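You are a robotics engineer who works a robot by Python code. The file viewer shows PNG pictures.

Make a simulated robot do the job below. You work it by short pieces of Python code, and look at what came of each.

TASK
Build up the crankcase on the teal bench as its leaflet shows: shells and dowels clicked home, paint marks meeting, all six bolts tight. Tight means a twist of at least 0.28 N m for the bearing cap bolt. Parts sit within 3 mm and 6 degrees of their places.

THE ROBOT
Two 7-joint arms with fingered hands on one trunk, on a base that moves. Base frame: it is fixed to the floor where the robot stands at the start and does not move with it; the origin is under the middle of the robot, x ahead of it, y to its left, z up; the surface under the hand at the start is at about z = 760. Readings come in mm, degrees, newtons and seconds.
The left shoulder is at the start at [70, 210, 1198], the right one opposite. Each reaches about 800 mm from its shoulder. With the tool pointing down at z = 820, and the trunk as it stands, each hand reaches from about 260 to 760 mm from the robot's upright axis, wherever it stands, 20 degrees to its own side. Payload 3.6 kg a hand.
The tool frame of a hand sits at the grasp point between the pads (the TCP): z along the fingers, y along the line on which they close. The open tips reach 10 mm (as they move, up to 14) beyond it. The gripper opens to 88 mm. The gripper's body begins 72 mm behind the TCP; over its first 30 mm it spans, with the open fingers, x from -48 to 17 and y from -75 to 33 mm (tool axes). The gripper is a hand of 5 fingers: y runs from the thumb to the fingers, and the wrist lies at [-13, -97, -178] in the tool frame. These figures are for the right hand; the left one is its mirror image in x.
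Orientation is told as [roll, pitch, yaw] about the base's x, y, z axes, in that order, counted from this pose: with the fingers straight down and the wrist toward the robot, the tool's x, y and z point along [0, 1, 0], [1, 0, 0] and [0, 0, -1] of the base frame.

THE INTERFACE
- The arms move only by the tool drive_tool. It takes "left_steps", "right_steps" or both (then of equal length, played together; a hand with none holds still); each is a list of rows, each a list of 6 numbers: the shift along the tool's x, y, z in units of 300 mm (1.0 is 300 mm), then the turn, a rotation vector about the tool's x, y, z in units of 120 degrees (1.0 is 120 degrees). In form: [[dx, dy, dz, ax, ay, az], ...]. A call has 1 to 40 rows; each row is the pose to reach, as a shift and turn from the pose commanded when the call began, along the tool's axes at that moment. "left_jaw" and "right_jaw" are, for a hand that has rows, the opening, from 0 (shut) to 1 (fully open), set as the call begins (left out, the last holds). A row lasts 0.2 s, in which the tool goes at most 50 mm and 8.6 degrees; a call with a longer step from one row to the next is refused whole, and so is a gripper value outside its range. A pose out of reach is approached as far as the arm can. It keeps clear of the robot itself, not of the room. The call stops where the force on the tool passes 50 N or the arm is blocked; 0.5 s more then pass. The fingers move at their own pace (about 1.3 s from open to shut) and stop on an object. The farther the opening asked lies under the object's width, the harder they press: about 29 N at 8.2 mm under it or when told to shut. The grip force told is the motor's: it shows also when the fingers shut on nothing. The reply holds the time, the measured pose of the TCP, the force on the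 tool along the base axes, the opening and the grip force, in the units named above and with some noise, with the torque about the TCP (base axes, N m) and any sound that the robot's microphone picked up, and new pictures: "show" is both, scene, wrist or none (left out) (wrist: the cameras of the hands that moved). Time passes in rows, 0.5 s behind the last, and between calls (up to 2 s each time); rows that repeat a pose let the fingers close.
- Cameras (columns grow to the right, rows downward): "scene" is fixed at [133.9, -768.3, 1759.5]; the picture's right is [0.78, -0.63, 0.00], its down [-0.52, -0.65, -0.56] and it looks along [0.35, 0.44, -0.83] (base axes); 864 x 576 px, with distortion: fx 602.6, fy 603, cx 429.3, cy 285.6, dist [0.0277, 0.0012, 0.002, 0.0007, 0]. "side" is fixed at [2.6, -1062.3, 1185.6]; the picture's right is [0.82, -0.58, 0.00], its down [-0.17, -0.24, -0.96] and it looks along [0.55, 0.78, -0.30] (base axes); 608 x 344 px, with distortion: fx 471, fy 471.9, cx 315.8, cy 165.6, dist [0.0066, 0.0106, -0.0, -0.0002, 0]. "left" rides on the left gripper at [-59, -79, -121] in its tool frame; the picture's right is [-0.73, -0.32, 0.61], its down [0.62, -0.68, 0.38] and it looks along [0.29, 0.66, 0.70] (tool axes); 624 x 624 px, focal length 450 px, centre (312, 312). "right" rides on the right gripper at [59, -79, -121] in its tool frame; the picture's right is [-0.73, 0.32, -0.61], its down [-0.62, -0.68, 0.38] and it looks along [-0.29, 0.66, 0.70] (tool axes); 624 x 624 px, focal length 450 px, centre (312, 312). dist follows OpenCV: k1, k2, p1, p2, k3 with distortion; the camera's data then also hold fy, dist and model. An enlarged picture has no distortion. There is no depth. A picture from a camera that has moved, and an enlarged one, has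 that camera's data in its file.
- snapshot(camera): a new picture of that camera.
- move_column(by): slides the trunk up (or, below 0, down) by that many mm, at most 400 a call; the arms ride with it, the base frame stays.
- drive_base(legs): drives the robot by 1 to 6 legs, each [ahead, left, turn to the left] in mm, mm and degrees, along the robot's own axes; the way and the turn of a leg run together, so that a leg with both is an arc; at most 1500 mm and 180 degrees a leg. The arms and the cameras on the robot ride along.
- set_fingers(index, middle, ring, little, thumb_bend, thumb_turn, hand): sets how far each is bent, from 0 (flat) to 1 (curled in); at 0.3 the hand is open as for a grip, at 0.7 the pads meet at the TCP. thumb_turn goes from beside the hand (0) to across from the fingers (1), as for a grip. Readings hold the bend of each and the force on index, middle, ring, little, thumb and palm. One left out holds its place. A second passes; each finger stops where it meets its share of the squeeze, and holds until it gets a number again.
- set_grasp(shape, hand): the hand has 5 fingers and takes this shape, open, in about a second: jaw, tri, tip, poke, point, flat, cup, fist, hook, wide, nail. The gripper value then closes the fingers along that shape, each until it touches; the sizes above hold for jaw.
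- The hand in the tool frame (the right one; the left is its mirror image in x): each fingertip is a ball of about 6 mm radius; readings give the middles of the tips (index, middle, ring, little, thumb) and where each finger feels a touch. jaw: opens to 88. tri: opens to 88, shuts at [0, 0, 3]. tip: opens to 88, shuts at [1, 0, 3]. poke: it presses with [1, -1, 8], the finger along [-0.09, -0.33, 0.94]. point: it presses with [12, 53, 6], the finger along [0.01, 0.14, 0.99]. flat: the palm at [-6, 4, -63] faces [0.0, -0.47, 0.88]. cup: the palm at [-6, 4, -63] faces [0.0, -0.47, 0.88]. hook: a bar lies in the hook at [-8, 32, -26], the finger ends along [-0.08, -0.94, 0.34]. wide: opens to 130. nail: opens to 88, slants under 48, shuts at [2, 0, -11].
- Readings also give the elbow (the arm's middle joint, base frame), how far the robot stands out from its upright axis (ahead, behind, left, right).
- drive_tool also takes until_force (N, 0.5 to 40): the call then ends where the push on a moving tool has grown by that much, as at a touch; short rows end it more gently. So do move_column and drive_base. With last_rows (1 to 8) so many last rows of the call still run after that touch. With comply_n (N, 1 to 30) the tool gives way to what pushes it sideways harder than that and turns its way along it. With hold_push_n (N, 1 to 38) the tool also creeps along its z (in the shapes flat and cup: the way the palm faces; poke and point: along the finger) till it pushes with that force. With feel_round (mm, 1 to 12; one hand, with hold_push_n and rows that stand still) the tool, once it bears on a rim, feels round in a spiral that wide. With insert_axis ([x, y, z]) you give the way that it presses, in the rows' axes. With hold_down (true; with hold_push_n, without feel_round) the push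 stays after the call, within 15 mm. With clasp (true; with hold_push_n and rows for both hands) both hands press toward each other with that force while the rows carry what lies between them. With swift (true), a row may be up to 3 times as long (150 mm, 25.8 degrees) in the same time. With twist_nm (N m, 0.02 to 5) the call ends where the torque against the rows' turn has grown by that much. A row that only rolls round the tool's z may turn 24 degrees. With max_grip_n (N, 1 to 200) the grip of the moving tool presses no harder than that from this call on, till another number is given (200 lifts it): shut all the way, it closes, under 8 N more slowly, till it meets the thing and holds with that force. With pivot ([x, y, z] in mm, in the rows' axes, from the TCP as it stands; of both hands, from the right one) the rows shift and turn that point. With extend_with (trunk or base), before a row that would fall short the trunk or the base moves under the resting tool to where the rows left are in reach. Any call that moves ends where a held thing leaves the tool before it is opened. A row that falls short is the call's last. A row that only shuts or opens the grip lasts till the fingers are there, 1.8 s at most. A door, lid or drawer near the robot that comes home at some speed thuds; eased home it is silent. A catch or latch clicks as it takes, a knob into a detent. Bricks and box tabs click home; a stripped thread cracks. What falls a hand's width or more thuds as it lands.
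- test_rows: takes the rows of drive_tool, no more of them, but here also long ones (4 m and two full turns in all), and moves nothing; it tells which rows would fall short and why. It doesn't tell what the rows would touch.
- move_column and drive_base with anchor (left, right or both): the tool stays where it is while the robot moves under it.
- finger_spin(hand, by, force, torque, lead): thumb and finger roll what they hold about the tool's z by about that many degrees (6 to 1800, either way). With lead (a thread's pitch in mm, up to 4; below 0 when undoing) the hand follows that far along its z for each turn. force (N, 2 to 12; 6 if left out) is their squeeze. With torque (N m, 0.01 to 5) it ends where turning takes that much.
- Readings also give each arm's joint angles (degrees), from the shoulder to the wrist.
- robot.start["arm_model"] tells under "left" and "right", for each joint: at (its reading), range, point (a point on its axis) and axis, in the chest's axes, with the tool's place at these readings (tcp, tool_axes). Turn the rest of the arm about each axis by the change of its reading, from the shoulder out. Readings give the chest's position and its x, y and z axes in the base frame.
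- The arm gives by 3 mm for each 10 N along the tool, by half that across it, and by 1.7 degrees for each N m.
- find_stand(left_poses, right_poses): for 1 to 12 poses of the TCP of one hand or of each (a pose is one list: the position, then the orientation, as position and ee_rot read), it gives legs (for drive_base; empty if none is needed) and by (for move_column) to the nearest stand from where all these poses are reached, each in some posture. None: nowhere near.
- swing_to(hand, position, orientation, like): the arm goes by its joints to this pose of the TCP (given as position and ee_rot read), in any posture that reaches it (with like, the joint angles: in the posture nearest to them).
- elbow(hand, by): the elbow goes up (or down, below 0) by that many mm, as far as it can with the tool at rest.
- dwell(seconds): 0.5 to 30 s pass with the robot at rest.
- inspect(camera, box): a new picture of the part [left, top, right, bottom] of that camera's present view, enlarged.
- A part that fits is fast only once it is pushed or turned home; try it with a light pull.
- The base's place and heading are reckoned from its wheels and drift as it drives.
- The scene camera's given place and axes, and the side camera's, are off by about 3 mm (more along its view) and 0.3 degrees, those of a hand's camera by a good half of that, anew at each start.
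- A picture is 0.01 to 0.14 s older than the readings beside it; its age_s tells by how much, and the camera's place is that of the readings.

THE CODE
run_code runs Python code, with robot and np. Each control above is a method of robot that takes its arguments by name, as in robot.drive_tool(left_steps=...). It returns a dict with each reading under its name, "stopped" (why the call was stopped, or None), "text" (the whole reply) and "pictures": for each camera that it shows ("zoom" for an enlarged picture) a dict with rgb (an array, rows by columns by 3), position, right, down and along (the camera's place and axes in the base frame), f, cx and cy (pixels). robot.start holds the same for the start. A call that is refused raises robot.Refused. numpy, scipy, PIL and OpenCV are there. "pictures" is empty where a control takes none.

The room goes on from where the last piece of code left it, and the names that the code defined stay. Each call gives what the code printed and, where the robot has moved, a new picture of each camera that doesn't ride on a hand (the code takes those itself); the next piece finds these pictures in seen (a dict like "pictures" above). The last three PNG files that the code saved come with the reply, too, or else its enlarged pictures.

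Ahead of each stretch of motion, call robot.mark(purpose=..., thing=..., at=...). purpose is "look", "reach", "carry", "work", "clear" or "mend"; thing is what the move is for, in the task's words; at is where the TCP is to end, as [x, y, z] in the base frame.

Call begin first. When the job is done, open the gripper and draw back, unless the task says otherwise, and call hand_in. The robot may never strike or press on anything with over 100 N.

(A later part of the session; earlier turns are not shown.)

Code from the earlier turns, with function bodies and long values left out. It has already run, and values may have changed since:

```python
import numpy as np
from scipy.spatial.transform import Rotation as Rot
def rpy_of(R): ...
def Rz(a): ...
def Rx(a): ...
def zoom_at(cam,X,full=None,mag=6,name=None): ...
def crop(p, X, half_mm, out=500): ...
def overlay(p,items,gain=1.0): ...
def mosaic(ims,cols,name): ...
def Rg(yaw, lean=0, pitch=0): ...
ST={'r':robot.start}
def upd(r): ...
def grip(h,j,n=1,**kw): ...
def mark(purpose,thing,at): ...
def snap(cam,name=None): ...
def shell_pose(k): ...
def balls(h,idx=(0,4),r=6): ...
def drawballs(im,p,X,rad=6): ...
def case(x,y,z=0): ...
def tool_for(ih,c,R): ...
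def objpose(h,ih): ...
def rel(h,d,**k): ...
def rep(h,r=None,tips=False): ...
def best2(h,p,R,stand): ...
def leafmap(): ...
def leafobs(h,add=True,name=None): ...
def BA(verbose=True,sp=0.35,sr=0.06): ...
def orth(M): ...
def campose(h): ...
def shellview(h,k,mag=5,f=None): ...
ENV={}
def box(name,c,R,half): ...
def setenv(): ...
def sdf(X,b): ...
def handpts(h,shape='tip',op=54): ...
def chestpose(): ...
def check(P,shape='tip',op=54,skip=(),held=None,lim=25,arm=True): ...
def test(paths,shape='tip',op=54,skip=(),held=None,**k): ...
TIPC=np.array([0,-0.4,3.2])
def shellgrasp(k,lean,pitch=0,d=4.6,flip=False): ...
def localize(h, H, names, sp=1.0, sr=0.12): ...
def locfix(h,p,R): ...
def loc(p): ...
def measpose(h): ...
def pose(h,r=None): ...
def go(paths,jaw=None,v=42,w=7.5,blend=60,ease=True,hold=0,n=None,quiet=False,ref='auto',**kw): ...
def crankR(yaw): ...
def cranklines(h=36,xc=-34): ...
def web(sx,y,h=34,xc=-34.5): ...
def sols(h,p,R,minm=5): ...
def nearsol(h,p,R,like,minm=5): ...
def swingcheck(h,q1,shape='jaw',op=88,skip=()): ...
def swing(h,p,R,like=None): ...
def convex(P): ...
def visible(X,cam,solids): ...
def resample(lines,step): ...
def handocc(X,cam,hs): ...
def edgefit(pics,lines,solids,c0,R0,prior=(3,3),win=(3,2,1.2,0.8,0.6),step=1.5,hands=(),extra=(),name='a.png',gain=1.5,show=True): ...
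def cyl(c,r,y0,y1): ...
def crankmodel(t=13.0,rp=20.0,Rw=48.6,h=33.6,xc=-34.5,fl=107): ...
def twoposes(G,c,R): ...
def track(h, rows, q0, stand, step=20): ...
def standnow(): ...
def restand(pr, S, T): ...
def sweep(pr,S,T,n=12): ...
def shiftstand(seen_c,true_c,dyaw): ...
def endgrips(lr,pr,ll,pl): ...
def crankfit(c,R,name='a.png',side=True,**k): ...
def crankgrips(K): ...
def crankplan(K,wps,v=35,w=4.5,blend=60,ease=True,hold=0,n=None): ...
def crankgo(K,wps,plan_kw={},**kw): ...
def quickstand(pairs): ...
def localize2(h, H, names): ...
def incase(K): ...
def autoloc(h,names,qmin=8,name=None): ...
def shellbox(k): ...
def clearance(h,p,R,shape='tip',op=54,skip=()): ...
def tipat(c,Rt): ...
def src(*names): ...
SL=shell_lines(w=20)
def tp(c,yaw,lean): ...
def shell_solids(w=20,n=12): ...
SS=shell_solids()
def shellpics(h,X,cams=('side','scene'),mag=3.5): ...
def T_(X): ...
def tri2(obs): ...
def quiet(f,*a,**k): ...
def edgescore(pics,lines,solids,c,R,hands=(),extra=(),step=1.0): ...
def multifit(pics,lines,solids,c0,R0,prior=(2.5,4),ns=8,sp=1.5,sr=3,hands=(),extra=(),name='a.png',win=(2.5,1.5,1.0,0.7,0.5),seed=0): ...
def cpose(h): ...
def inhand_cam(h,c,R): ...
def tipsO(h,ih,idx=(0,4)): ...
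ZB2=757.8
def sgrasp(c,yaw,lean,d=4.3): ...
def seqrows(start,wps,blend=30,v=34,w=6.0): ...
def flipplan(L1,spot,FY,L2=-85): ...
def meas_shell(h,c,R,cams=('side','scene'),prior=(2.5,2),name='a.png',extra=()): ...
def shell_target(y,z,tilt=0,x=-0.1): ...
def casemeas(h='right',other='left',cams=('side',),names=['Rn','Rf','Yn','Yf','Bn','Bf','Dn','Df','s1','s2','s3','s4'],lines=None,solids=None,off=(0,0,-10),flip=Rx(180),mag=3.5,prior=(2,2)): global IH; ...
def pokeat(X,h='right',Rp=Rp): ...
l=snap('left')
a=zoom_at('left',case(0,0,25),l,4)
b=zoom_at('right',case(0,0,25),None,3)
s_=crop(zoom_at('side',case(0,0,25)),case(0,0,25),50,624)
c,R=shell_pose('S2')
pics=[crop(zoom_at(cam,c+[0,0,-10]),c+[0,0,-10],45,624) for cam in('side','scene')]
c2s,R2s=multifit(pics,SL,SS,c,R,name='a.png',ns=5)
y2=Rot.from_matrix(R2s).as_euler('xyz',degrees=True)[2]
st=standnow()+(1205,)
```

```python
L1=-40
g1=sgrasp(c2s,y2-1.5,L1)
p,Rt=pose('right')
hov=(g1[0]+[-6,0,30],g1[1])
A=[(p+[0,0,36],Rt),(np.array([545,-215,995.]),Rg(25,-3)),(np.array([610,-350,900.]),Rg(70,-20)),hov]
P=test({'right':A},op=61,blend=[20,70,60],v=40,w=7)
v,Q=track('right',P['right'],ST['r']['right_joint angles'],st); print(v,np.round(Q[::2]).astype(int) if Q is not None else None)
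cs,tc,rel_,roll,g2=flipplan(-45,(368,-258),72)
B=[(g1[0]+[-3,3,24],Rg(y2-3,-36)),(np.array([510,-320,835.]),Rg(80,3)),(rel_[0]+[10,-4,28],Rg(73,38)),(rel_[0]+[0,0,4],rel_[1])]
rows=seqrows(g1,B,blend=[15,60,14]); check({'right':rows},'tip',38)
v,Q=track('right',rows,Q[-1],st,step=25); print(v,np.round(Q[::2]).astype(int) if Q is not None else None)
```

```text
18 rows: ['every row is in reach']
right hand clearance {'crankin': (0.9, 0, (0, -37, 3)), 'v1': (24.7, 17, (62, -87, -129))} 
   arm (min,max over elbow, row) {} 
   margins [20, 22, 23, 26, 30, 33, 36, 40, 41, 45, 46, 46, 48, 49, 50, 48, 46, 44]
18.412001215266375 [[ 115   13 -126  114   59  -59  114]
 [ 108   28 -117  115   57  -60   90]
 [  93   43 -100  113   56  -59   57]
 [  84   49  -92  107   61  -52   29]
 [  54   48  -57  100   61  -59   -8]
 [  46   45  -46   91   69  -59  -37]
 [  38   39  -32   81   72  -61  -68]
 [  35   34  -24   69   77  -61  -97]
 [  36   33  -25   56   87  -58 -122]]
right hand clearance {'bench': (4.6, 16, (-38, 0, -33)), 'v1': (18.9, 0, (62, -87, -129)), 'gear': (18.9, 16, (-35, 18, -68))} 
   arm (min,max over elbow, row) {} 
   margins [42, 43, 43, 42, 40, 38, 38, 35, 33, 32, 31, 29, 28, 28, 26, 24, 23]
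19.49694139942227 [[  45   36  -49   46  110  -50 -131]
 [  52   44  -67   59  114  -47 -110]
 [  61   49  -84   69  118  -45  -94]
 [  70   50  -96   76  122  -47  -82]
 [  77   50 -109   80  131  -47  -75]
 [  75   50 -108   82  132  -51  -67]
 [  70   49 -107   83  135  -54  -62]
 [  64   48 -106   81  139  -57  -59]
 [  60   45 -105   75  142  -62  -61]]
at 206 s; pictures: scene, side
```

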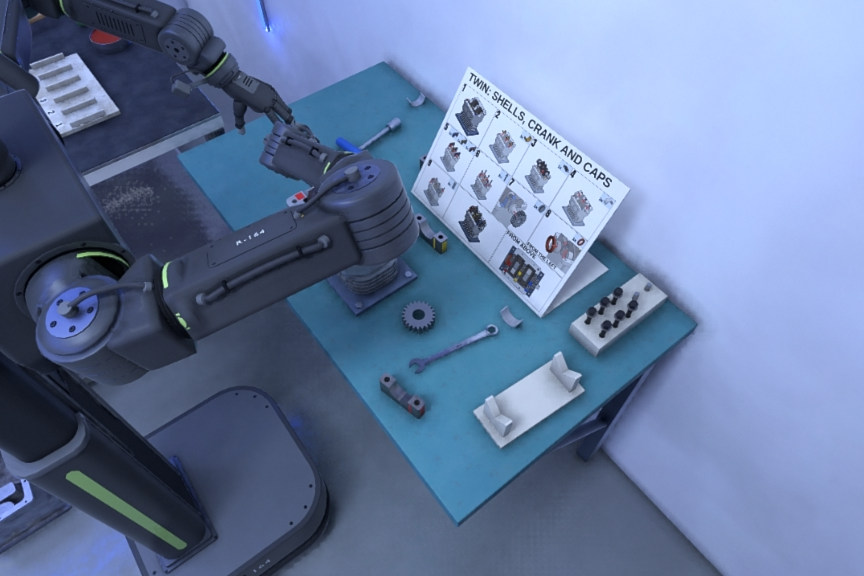

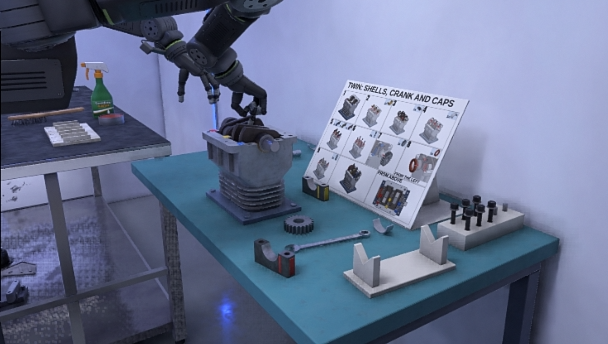

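```python
mark('reach','second upper (silver) shell',g1[0])
go({'right':A},blend=[20,70,60],v=38,w=6.5)
upd(robot.set_grasp(shape='tip',hand='right')); rep('right',tips=True)
cS1,RS1=np.array([c2s[0],c2s[1],ZB2+21.5]),Rz(y2)
pics,ch,Rh,IH=meas_shell('right',cS1,RS1)
Xc=pose('right')[0]+pose('right')[1]@[62,-87,-129]; print(Xc)
a=crop(zoom_at('side',Xc,None,3),Xc,110,624); b=crop(zoom_at('scene',Xc,None,4),Xc,110,624)
mosaic([np.clip(x['rgb']*1.4,0,255).astype(np.uint8) for x in(a,b)],2,'b.png')
```

```text
t=210.6 right p=[ 635.14 -396.16  807.37] rpy=[-39.7   -0.01  91.47] F=[-0.3 -0.7 -1.4] T=[ 0.    0.01 -0.03] w=0.0 g=0.1 ff=[0.0, 0.1, 0.0, 0.1, 0.0, 0.0] q=[55.3, 44.1, -75.8, 54.0, 133.9, -40.3, -135.3] cz=1204.1
   err [-0.96  0.19 -0.08] 0.31 meas-cmd [-1.31  0.25 -0.11] 0.43 rows 19
t=211.5 right p=[ 635.21 -396.06  807.41] rpy=[-39.7   -0.01  91.48] F=[ 0.5 -0.1  0.7] T=[0.03 0.02 0.02] w=79.0 g=0.1 ff=[0.0, 0.0, 0.1, 0.0, 0.1, 0.0] q=[55.3, 44.1, -75.8, 54.0, 133.9, -40.3, -135.2] cz=1204.1
  tips [[0.0, 45.7, 2.6], [-7.5, -3.3, -39.4], [-21.1, -6.4, -46.4], [-30.8, -6.9, -52.2], [0.2, -46.4, 1.2]] bend [0.32, 0.93, 0.95, 0.96, 0.34, 0.98]
scores [np.float64(0.84), np.float64(0.84), np.float64(0.84), np.float64(0.84), np.float64(0.84), np.float64(0.84)]
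   0.845 [ 642.17 -396.72  779.7 ] [-0.06 -0.21 93.07]
   0.845 [ 642.24 -396.69  779.67] [-0.05 -0.24 93.11]
   0.844 [ 642.32 -396.63  779.6 ] [-0.07 -0.3  93.13]
edgefit [ 642.24 -396.69  779.67] [-0.02 -0.24 93.11] d [ 0.07  0.03 -0.04  0.03  0.04  0.04] n [182] med 0.07
tips in shell (hand cam) [[ 46.96   5.01  25.67]
 [-45.07   8.6   26.97]] TIPC [ 0.87  5.9  25.38] 
   (given pose) [ 0.64  6.89 25.65]
[ 507.39 -486.39  867.04]
at 212 s; pictures: scene, side, _t.png, a.png, b.png
```

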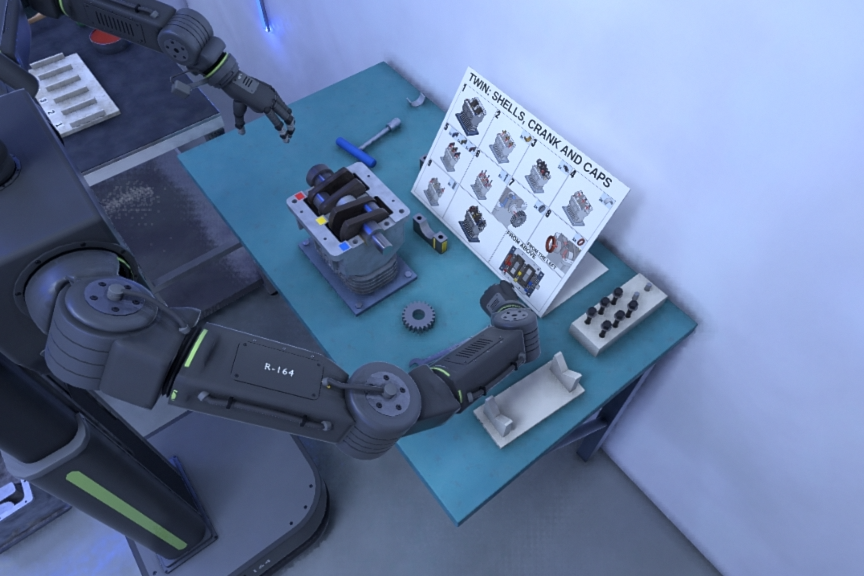

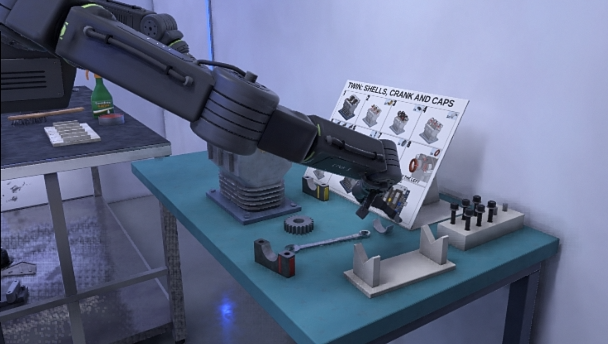

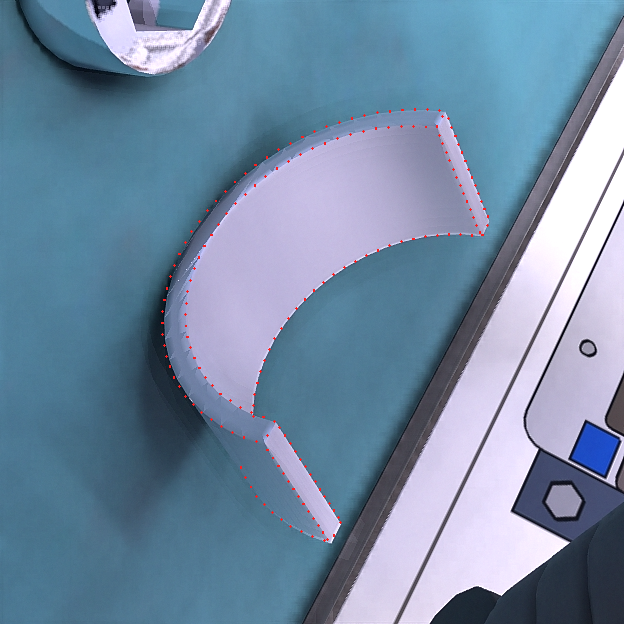

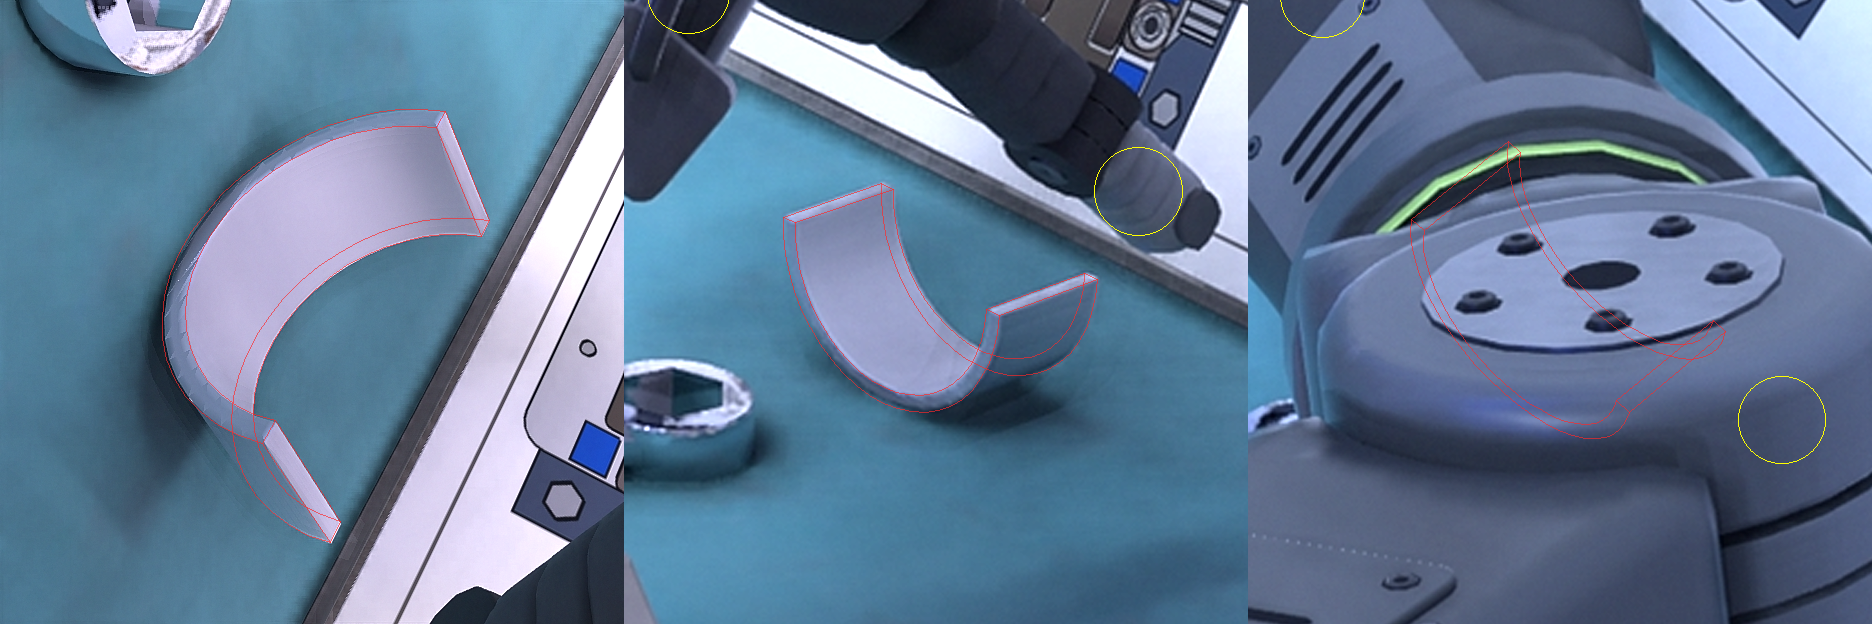

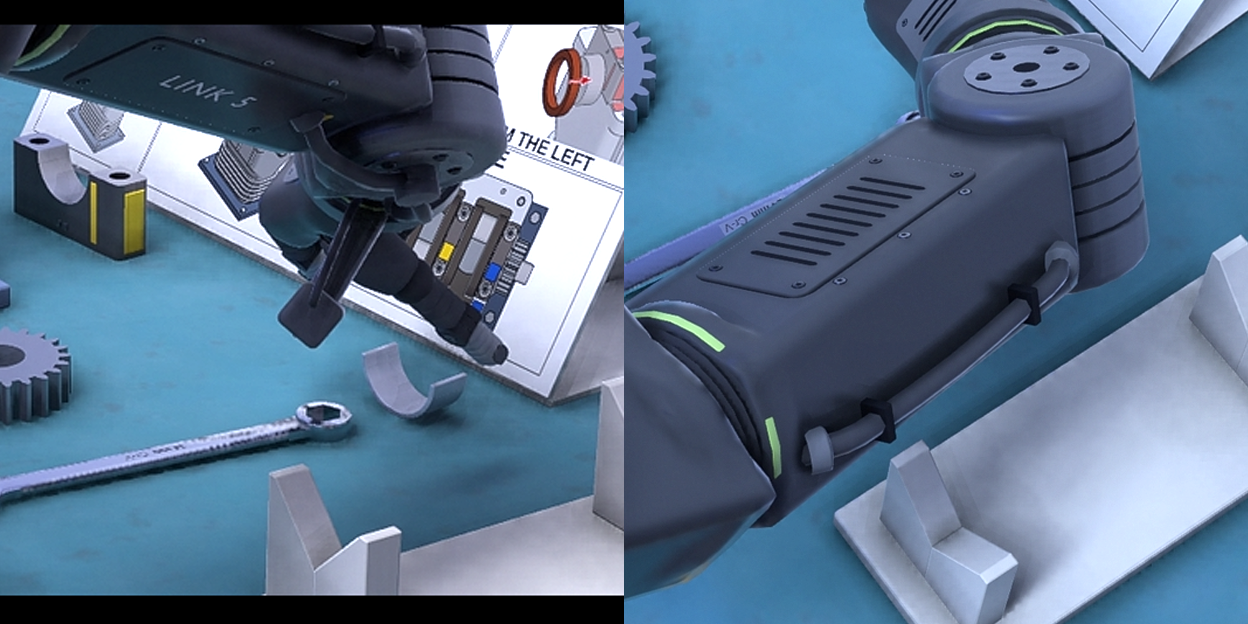

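```python
L1=-47
g1=sgrasp([643.4,-396.7],y2-0.5,L1,d=4.3)
go({'right':[(g1[0]+[0,0,12],g1[1]),g1]},jaw={'right':61/88},v=11,w=3,blend=6)
pics,ch,Rh,IH=meas_shell('right',cS1,RS1,cams=('side',))
```

```text
t=213.5 right p=[ 641.57 -396.19  777.36] rpy=[-46.77   0.21  92.48] F=[ 0.3 -1.   0.2] T=[ 0.03 -0.02 -0.03] w=61.5 g=0.0 ff=[0.0, 0.0, 0.0, 0.0, 0.0, 0.0] q=[47.1, 38.6, -63.2, 45.7, 133.8, -41.7, -150.3] cz=1203.2
   err [0.53 0.21 0.18] 0.33 meas-cmd [-0.21  0.6   0.2 ] 0.68 rows 6
scores [np.float64(0.78), np.float64(0.78), np.float64(0.78), np.float64(0.78), np.float64(0.71), np.float64(0.49)]
   0.777 [ 643.34 -396.57  779.56] [ 0.01 -0.11 93.2 ]
   0.776 [ 643.31 -396.57  779.55] [-0.04 -0.07 93.16]
   0.776 [ 643.29 -396.59  779.57] [-0.01 -0.06 93.15]
edgefit [ 643.27 -396.61  779.57] [-0.02 -0.08 93.17] d [-0.06 -0.04  0.02 -0.03 -0.03 -0.03] n [163] med 0.09
tips in shell (hand cam) [[ 35.62  -1.57  -5.16]
 [-36.17  -0.37  -3.95]] TIPC [-0.67 -0.51 -4.74] 
   (given pose) [ 0.22  0.24 -4.13]
at 214 s; pictures: scene, side, _t.png, a.png
```

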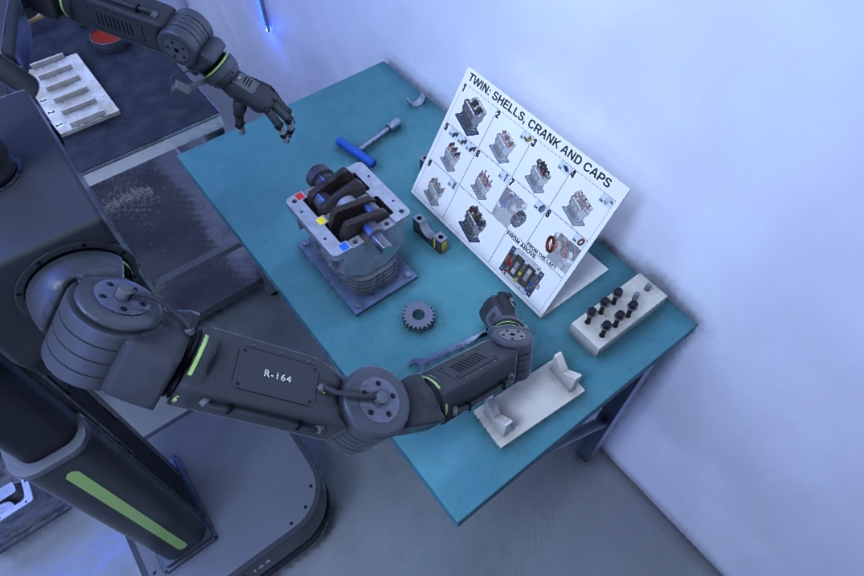

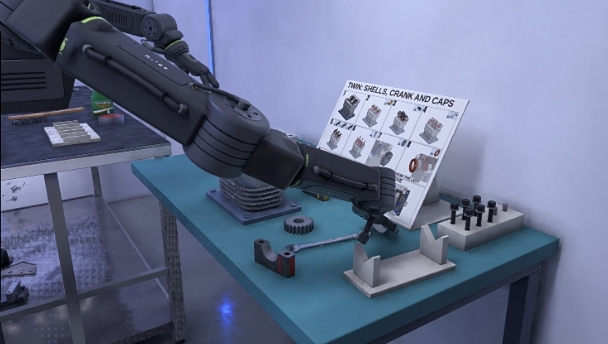

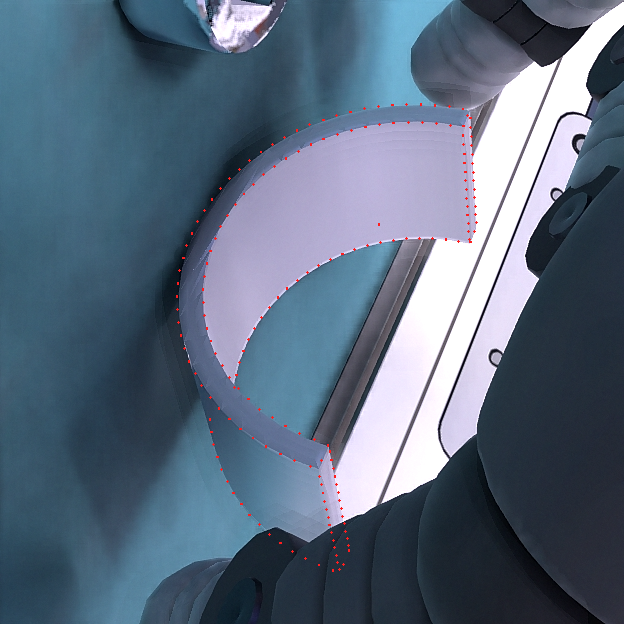

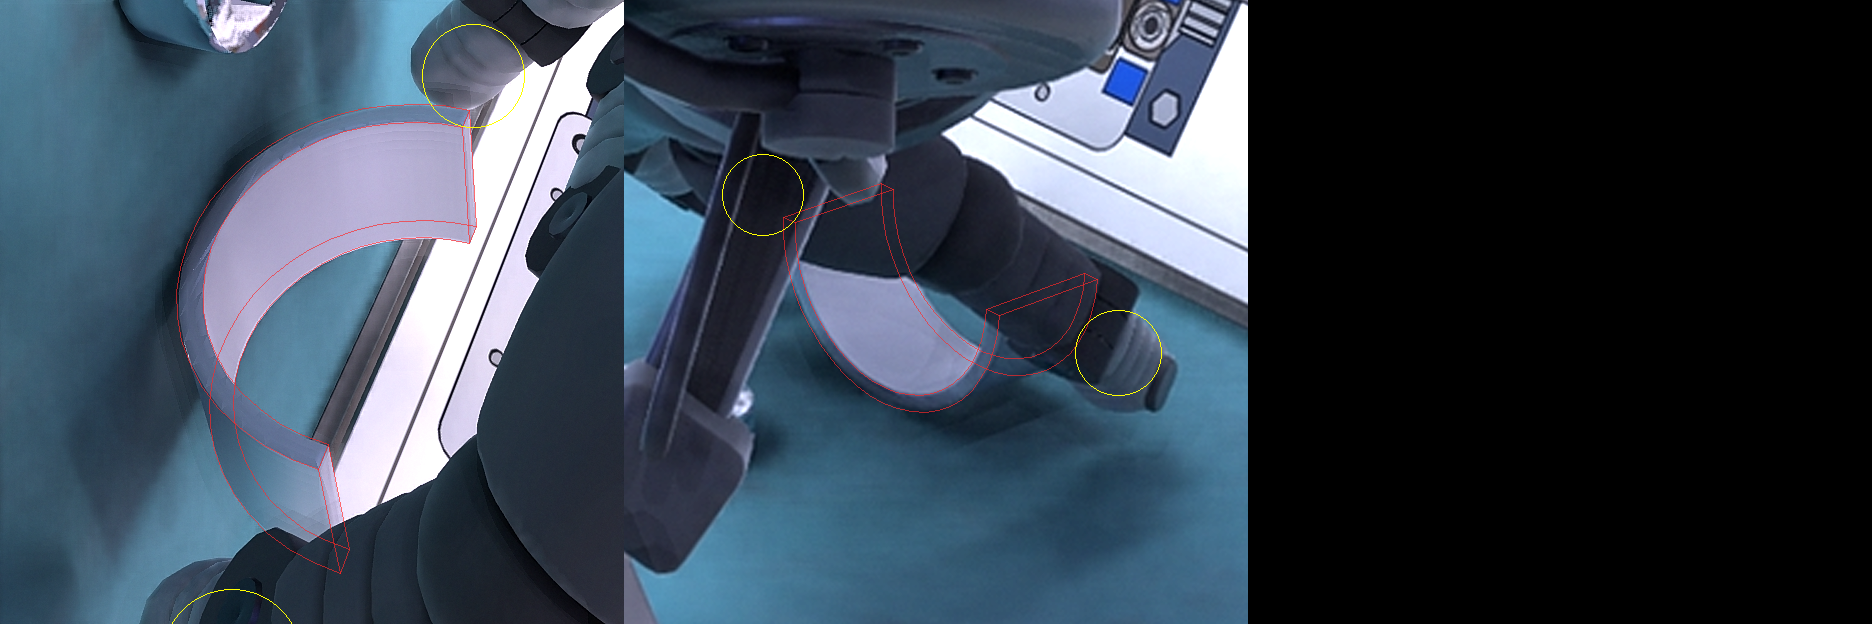

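```python
p,Rt=pose('right')
go({'right':[(p+RS1@np.array([0.6,1.5,1.0]),Rt)]},jaw={'right':0},n=1,hold=6,max_grip_n=5)
r=ST['r']; assert 33<r['right_gripper_width']<40 and r['right_finger_force']>3.5
pics,ch,Rh,IH=meas_shell('right',cS1,RS1,cams=(),name='c.png')
d_=-((TIPC-IH[0])@IH[1])[2]; assert 2<d_<6.2
FY=72; cs=np.array([369,-258,ZB2+10]); Rs=Rz(FY)@Rx(90)
put=tool_for(IH,cs,Rs); print(put[0],rpy_of(put[1]))
p,Rt=pose('right')
B=[(p+[-3,3,24],Rg(y2-3,-42)),(np.array([510,-320,835.]),Rg(80,0)),(put[0]+[10,-4,28],Rg(73,36)),(put[0]+[0,0,5],put[1])]
P=test({'right':B},op=38,blend=[15,60,14],w=6,v=32)
mark('carry','second upper (silver) shell',put[0])
r=go({'right':B},blend=[15,60,14],w=6,v=32)
c,R=objpose('right',IH)
pics,ch,Rh,IH=meas_shell('right',c,R)
print('lowest',min((ch+l@Rh.T)[:,2].min() for l in SL)-ZB2,Rot.from_matrix(Rh@Rx(-90)).as_euler('xyz',degrees=True))
```

```text
t=215.5 right p=[ 639.53 -395.84  778.59] rpy=[-46.7    0.19  92.49] F=[ 0.8 -0.8 -0.5] T=[-0.03  0.02  0.02] w=36.6 g=5.0 ff=[5.0, 0.1, 0.0, 0.0, 4.8, 0.0] q=[46.9, 39.3, -63.4, 47.2, 133.6, -41.0, -149.6] cz=1203.2
   err [-0.51 -0.18  0.23] 0.07 meas-cmd [-0.83  0.15  0.45] 0.52 rows 7
scores [np.float64(0.84), np.float64(0.84), np.float64(0.55), np.float64(0.5), np.float64(0.5), np.float64(0.34)]
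   0.84 [ 642.02 -396.37  781.53] [ 0.24 -2.41 92.65]
   0.836 [ 641.81 -396.52  781.63] [ 0.32 -2.23 92.63]
   0.552 [ 637.33 -400.78  783.71] [ 1.19 -0.39 95.08]
edgefit [ 641.88 -396.47  781.59] [ 0.3  -2.32 92.61] d [-0.14 -0.1   0.06 -0.09  0.06 -0.04] n [126] med 0.08
tips in shell (hand cam) [[ 23.02   1.27  -5.52]
 [-27.11   1.9   -2.85]] TIPC [ 0.13  1.03 -4.79] 
   (given pose) [ 0.67  2.27 -2.91]
[ 366.7  -256.59  771.17] [43.07  0.13 74.5 ]
18 rows: ['every row is in reach']
right hand clearance {'bench': (8.1, 17, (0, -25, 3)), 'v1': (3.6, 0, (62, -87, -129)), 'gear': (22.5, 17, (-35, 18, -68))} 
   arm (min,max over elbow, row) {} 
   margins [46, 48, 48, 47, 45, 45, 42, 39, 37, 36, 34, 32, 32, 30, 29, 27, 25, 23]
t=219.7 right p=[ 365.83 -257.44  775.29] rpy=[43.14  0.13 74.68] F=[-1.  -0.3 -0.3] T=[ 0.    0.03 -0.03] w=36.2 g=5.1 ff=[4.8, 0.0, 0.0, 0.0, 4.8, 0.0] q=[57.1, 44.9, -97.8, 76.5, 135.1, -63.6, -57.9] cz=1203.2
   err [-0.87 -0.86 -0.88] 0.19 meas-cmd [-1.16 -1.17 -1.19] 0.26 rows 18
scores [np.float64(0.85), np.float64(0.85), np.float64(0.85), np.float64(0.85), np.float64(0.67), np.float64(0.46)]
   0.85 [ 368.26 -259.44  771.64] [87.8  -0.22 74.85]
   0.85 [ 368.31 -259.57  771.8 ] [87.85 -0.2  74.89]
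   0.85 [ 368.21 -259.3   771.46] [87.74 -0.22 74.71]
edgefit [ 368.27 -259.46  771.68] [87.79 -0.2  74.85] d [ 0.01 -0.02  0.04 -0.03 -0.01  0.  ] n [126] med 0.06
tips in shell (hand cam) [[ 23.05   1.76  -4.67]
 [-27.14   2.61  -4.27]] TIPC [ 0.15  1.64 -5.  ] 
   (given pose) [ 0.13  1.03 -4.79]
lowest 3.0519658742858837 [-2.21 -0.2  74.85]
at 220 s; pictures: scene, side, c.png, _t.png, a.png
```

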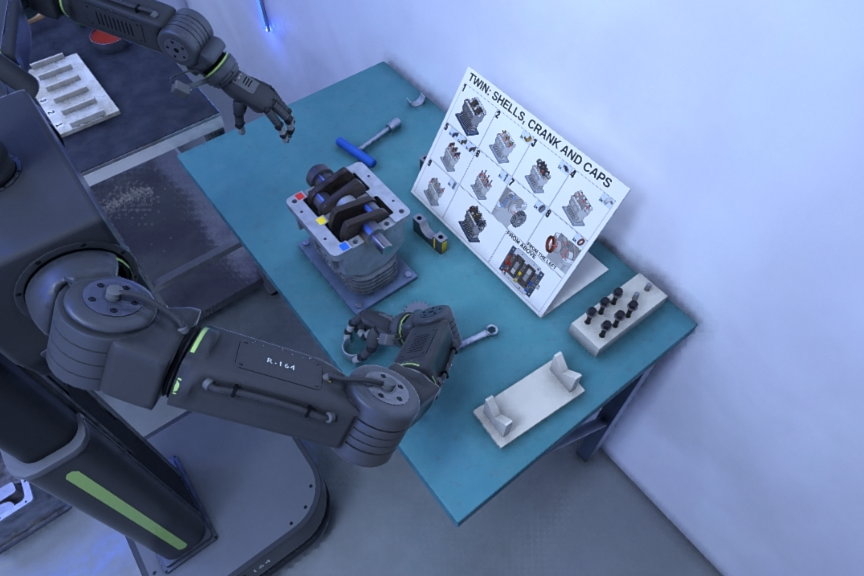

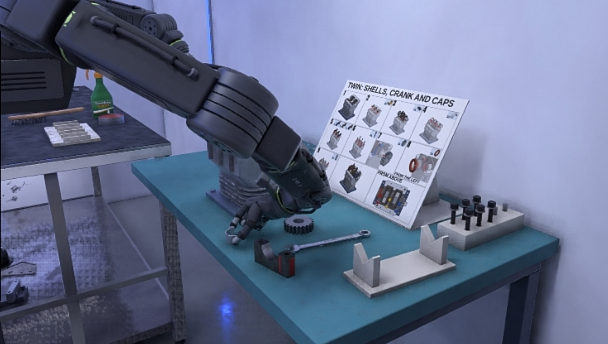

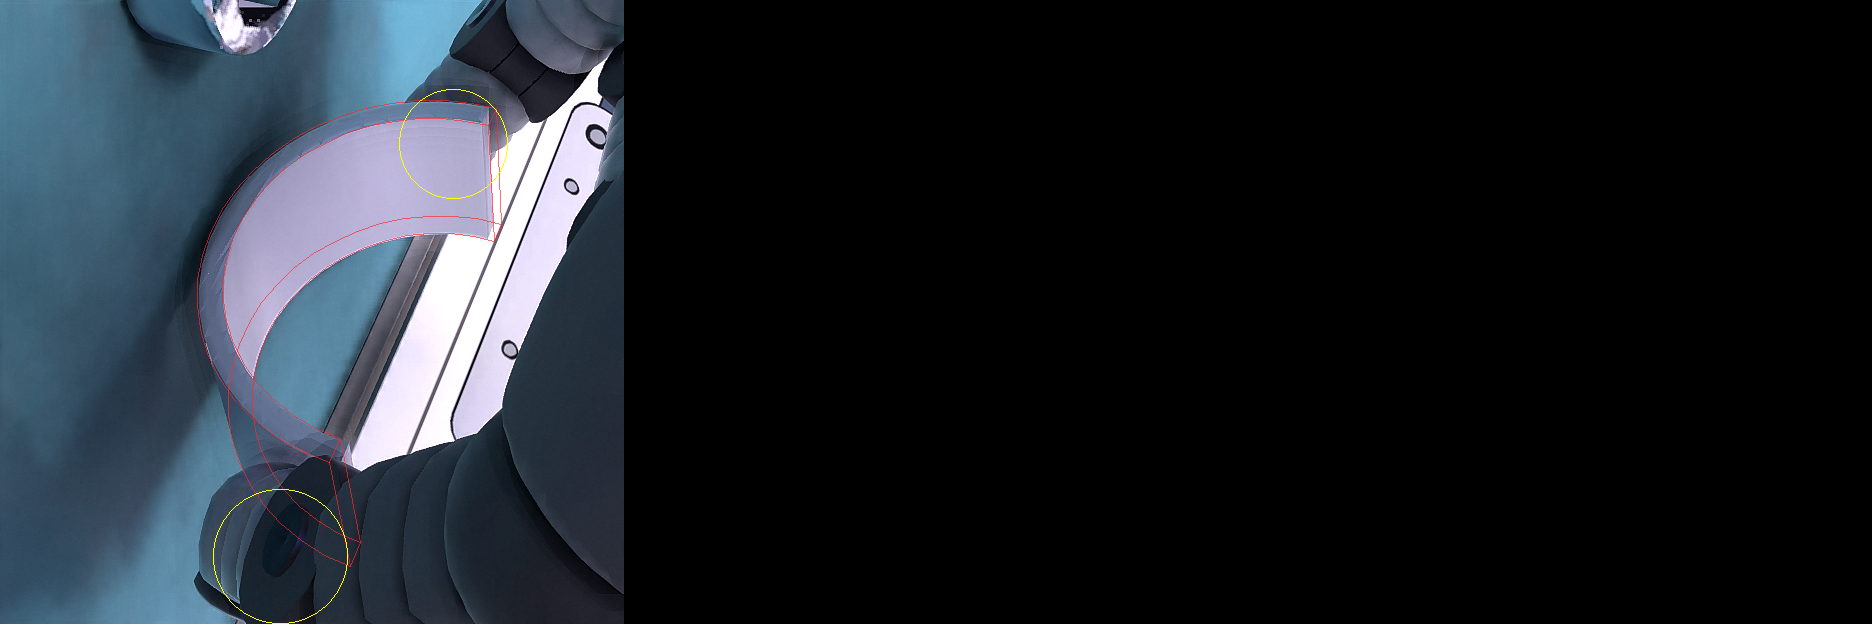

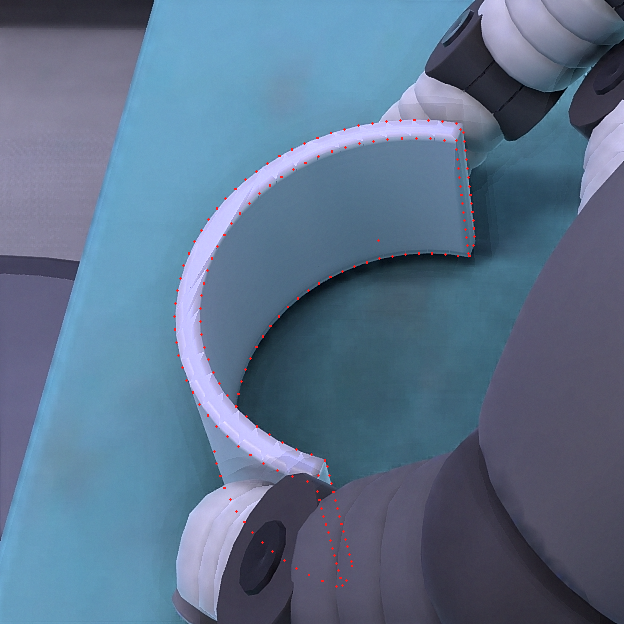

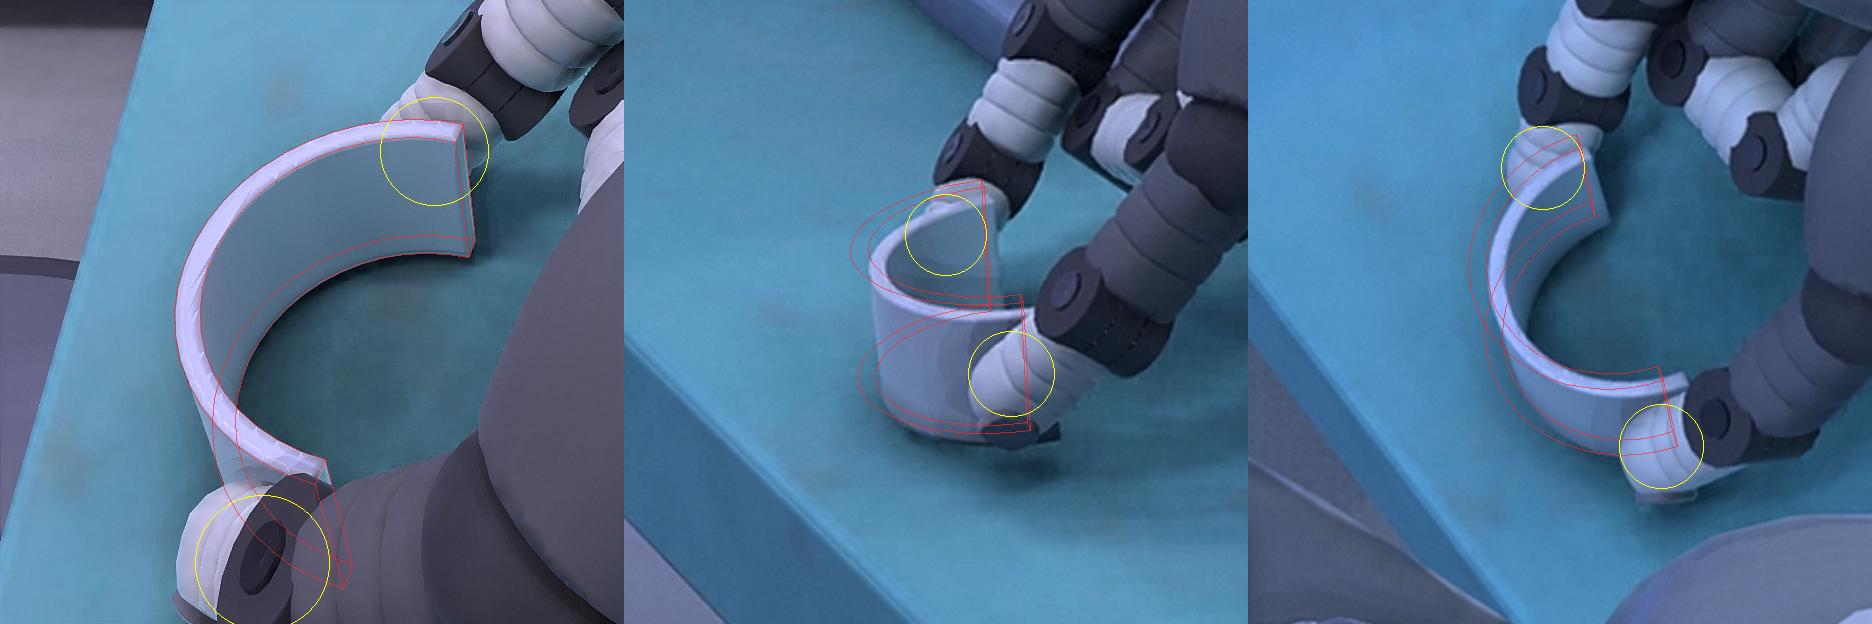

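```python
c3,R3=multifit(pics[1:],SL,SS,ch+[2,0,-1],Rh,hands=('right',),name='_t.png',ns=5)
dz=c3[2]-(ZB2+10)-0.2; print('dz',dz); assert 0<dz<6
rel('right',[0,0,-dz],n=2)
mark('reach','second upper (silver) shell',[362,-257,771])
grip('right',61/88)
cS=np.array([c3[0],c3[1],ZB2+10]); RS=Rz(75)@Rx(90)
pics=shellpics('right',cS+RS@[0,0,-10])
c3,R3=multifit(pics[1:],SL,SS,cS,RS,hands=('right',),name='b.png',ns=5)
yw=Rot.from_matrix(R3@Rx(-90)).as_euler('xyz',degrees=True); print(yw)
assert abs(yw[0])<2.5 and np.linalg.norm(c3-cS)<3
FY=yw[2]; cS=np.array([c3[0],c3[1],ZB2+10]); RS=Rz(FY)@Rx(90); ux=Rz(FY)[:,1]; tc=cS+ux*4.3; L2=-78
roll=[tp(tc+ux*3+[0,0,9],FY,20),tp(tc+ux*3+[0,0,12],FY,-10),tp(tc+ux*4+[0,0,11],FY,-40),tp(tc+ux*3+[0,0,7],FY,-62),tp(tc+ux*1+[0,0,1.5],FY,L2)]
P=test({'right':roll},op=61,blend=1,w=6)
go({'right':roll},blend=1,w=6.0)
pics=shellpics('right',cS+RS@[0,0,-10])
c3,R3=multifit(pics[1:],SL,SS,cS,RS,hands=('right',),name='_t.png',ns=4)
print((pose('right')[0]+pose('right')[1]@TIPC-c3)@R3)
mosaic([drawballs(overlay(p,[(SL,c3,R3)],1.5),p,balls('right')) for p in pics],3,'a.png')
```

```text
scores [np.float64(0.88), np.float64(0.88), np.float64(0.88), np.float64(0.88), np.float64(0.38)]
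   0.884 [ 370.44 -260.39  770.15] [87.23 -0.02 75.29]
   0.884 [ 370.44 -260.41  770.19] [87.2  -0.05 75.29]
   0.883 [ 370.44 -260.4   770.16] [87.23 -0.02 75.3 ]
edgefit [ 370.44 -260.4   770.16] [87.24 -0.03 75.29] d [-0.   -0.01  0.01  0.01  0.01  0.  ] n [113, 132] med 0.07
dz 2.1587917639168834
t=220.4 right p=[ 365.93 -256.97  773.22] rpy=[43.11  0.15 74.67] F=[ 0.3  0.9 -0.9] T=[ 0.   -0.01  0.03] w=36.2 g=5.4 ff=[4.8, 0.0, 0.1, 0.1, 4.8, 0.0] q=[57.0, 44.7, -97.8, 76.2, 135.0, -63.5, -58.0] cz=1203.1
   err [0.1  0.48 0.09] 0.04 meas-cmd [-0.64 -0.13 -0.67] 0.15 rows 2
t=222.0 right p=[ 365.95 -256.97  773.28] rpy=[43.11  0.15 74.67] F=[ 0.5  0.1 -1. ] T=[ 0.02 -0.03 -0.04] w=63.0 g=0.1 ff=[0.0, 0.0, 0.0, 0.0, 0.1, 0.0] q=[57.0, 44.7, -97.8, 76.2, 135.0, -63.4, -58.0] cz=1203.2
  tips [[0.2, 35.9, 3.4], [-7.4, -2.9, -40.5], [-20.6, -5.3, -47.2], [-29.9, -7.1, -53.3], [0.8, -37.1, 3.1]] bend [0.42, 0.93, 0.96, 0.97, 0.4, 1.0]
scores [np.float64(0.88), np.float64(0.88), np.float64(0.88), np.float64(0.88), np.float64(0.44)]
   0.882 [ 370.77 -259.35  767.75] [89.47 -0.68 75.85]
   0.881 [ 370.77 -259.35  767.75] [89.48 -0.67 75.86]
   0.881 [ 370.77 -259.35  767.75] [89.46 -0.69 75.87]
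edgefit [ 370.77 -259.35  767.75] [89.47 -0.68 75.87] d [ 0.   -0.    0.    0.   -0.01  0.02] n [111, 145] med 0.07
[-0.53 -0.68 75.87]
23 rows: ['every row is in reach']
right hand clearance {'bench': (3.4, 22, (0, -37, 3)), 'gear': (24.2, 0, (-35, 18, -68))} 
   arm (min,max over elbow, row) {} 
   margins [25, 29, 33, 37, 40, 40, 35, 31, 28, 25, 22, 20, 19, 18, 18, 18, 20, 22, 24, 28, 31, 34, 35]
t=227.8 right p=[ 362.63 -257.76  770.61] rpy=[-78.02   0.08  75.67] F=[-0.3  0.2 -0.4] T=[ 0.   -0.02 -0.02] w=63.0 g=0.0 ff=[0.0, 0.0, 0.0, 0.0, 0.0, 0.1] q=[5.9, 52.7, -79.1, 108.4, -88.3, -49.9, 41.0] cz=1203.3
   err [-0.06 -0.86  0.65] 0.21 meas-cmd [-0.48 -1.26  0.52] 0.21 rows 23
scores [np.float64(0.88), np.float64(0.88), np.float64(0.88), np.float64(0.45)]
   0.876 [ 370.6 -259.4  767.7] [89.9  -0.43 75.24]
   0.876 [ 370.6 -259.4  767.7] [89.9  -0.44 75.24]
   0.876 [ 370.59 -259.4   767.7 ] [89.91 -0.43 75.24]
edgefit [ 370.59 -259.4   767.7 ] [89.92 -0.46 75.25] d [-0.    0.   -0.    0.03  0.02  0.01] n [103, 160] med 0.06
[-0.81  2.27 -4.98]
at 228 s; pictures: scene, side, b.png, _t.png, a.png
```

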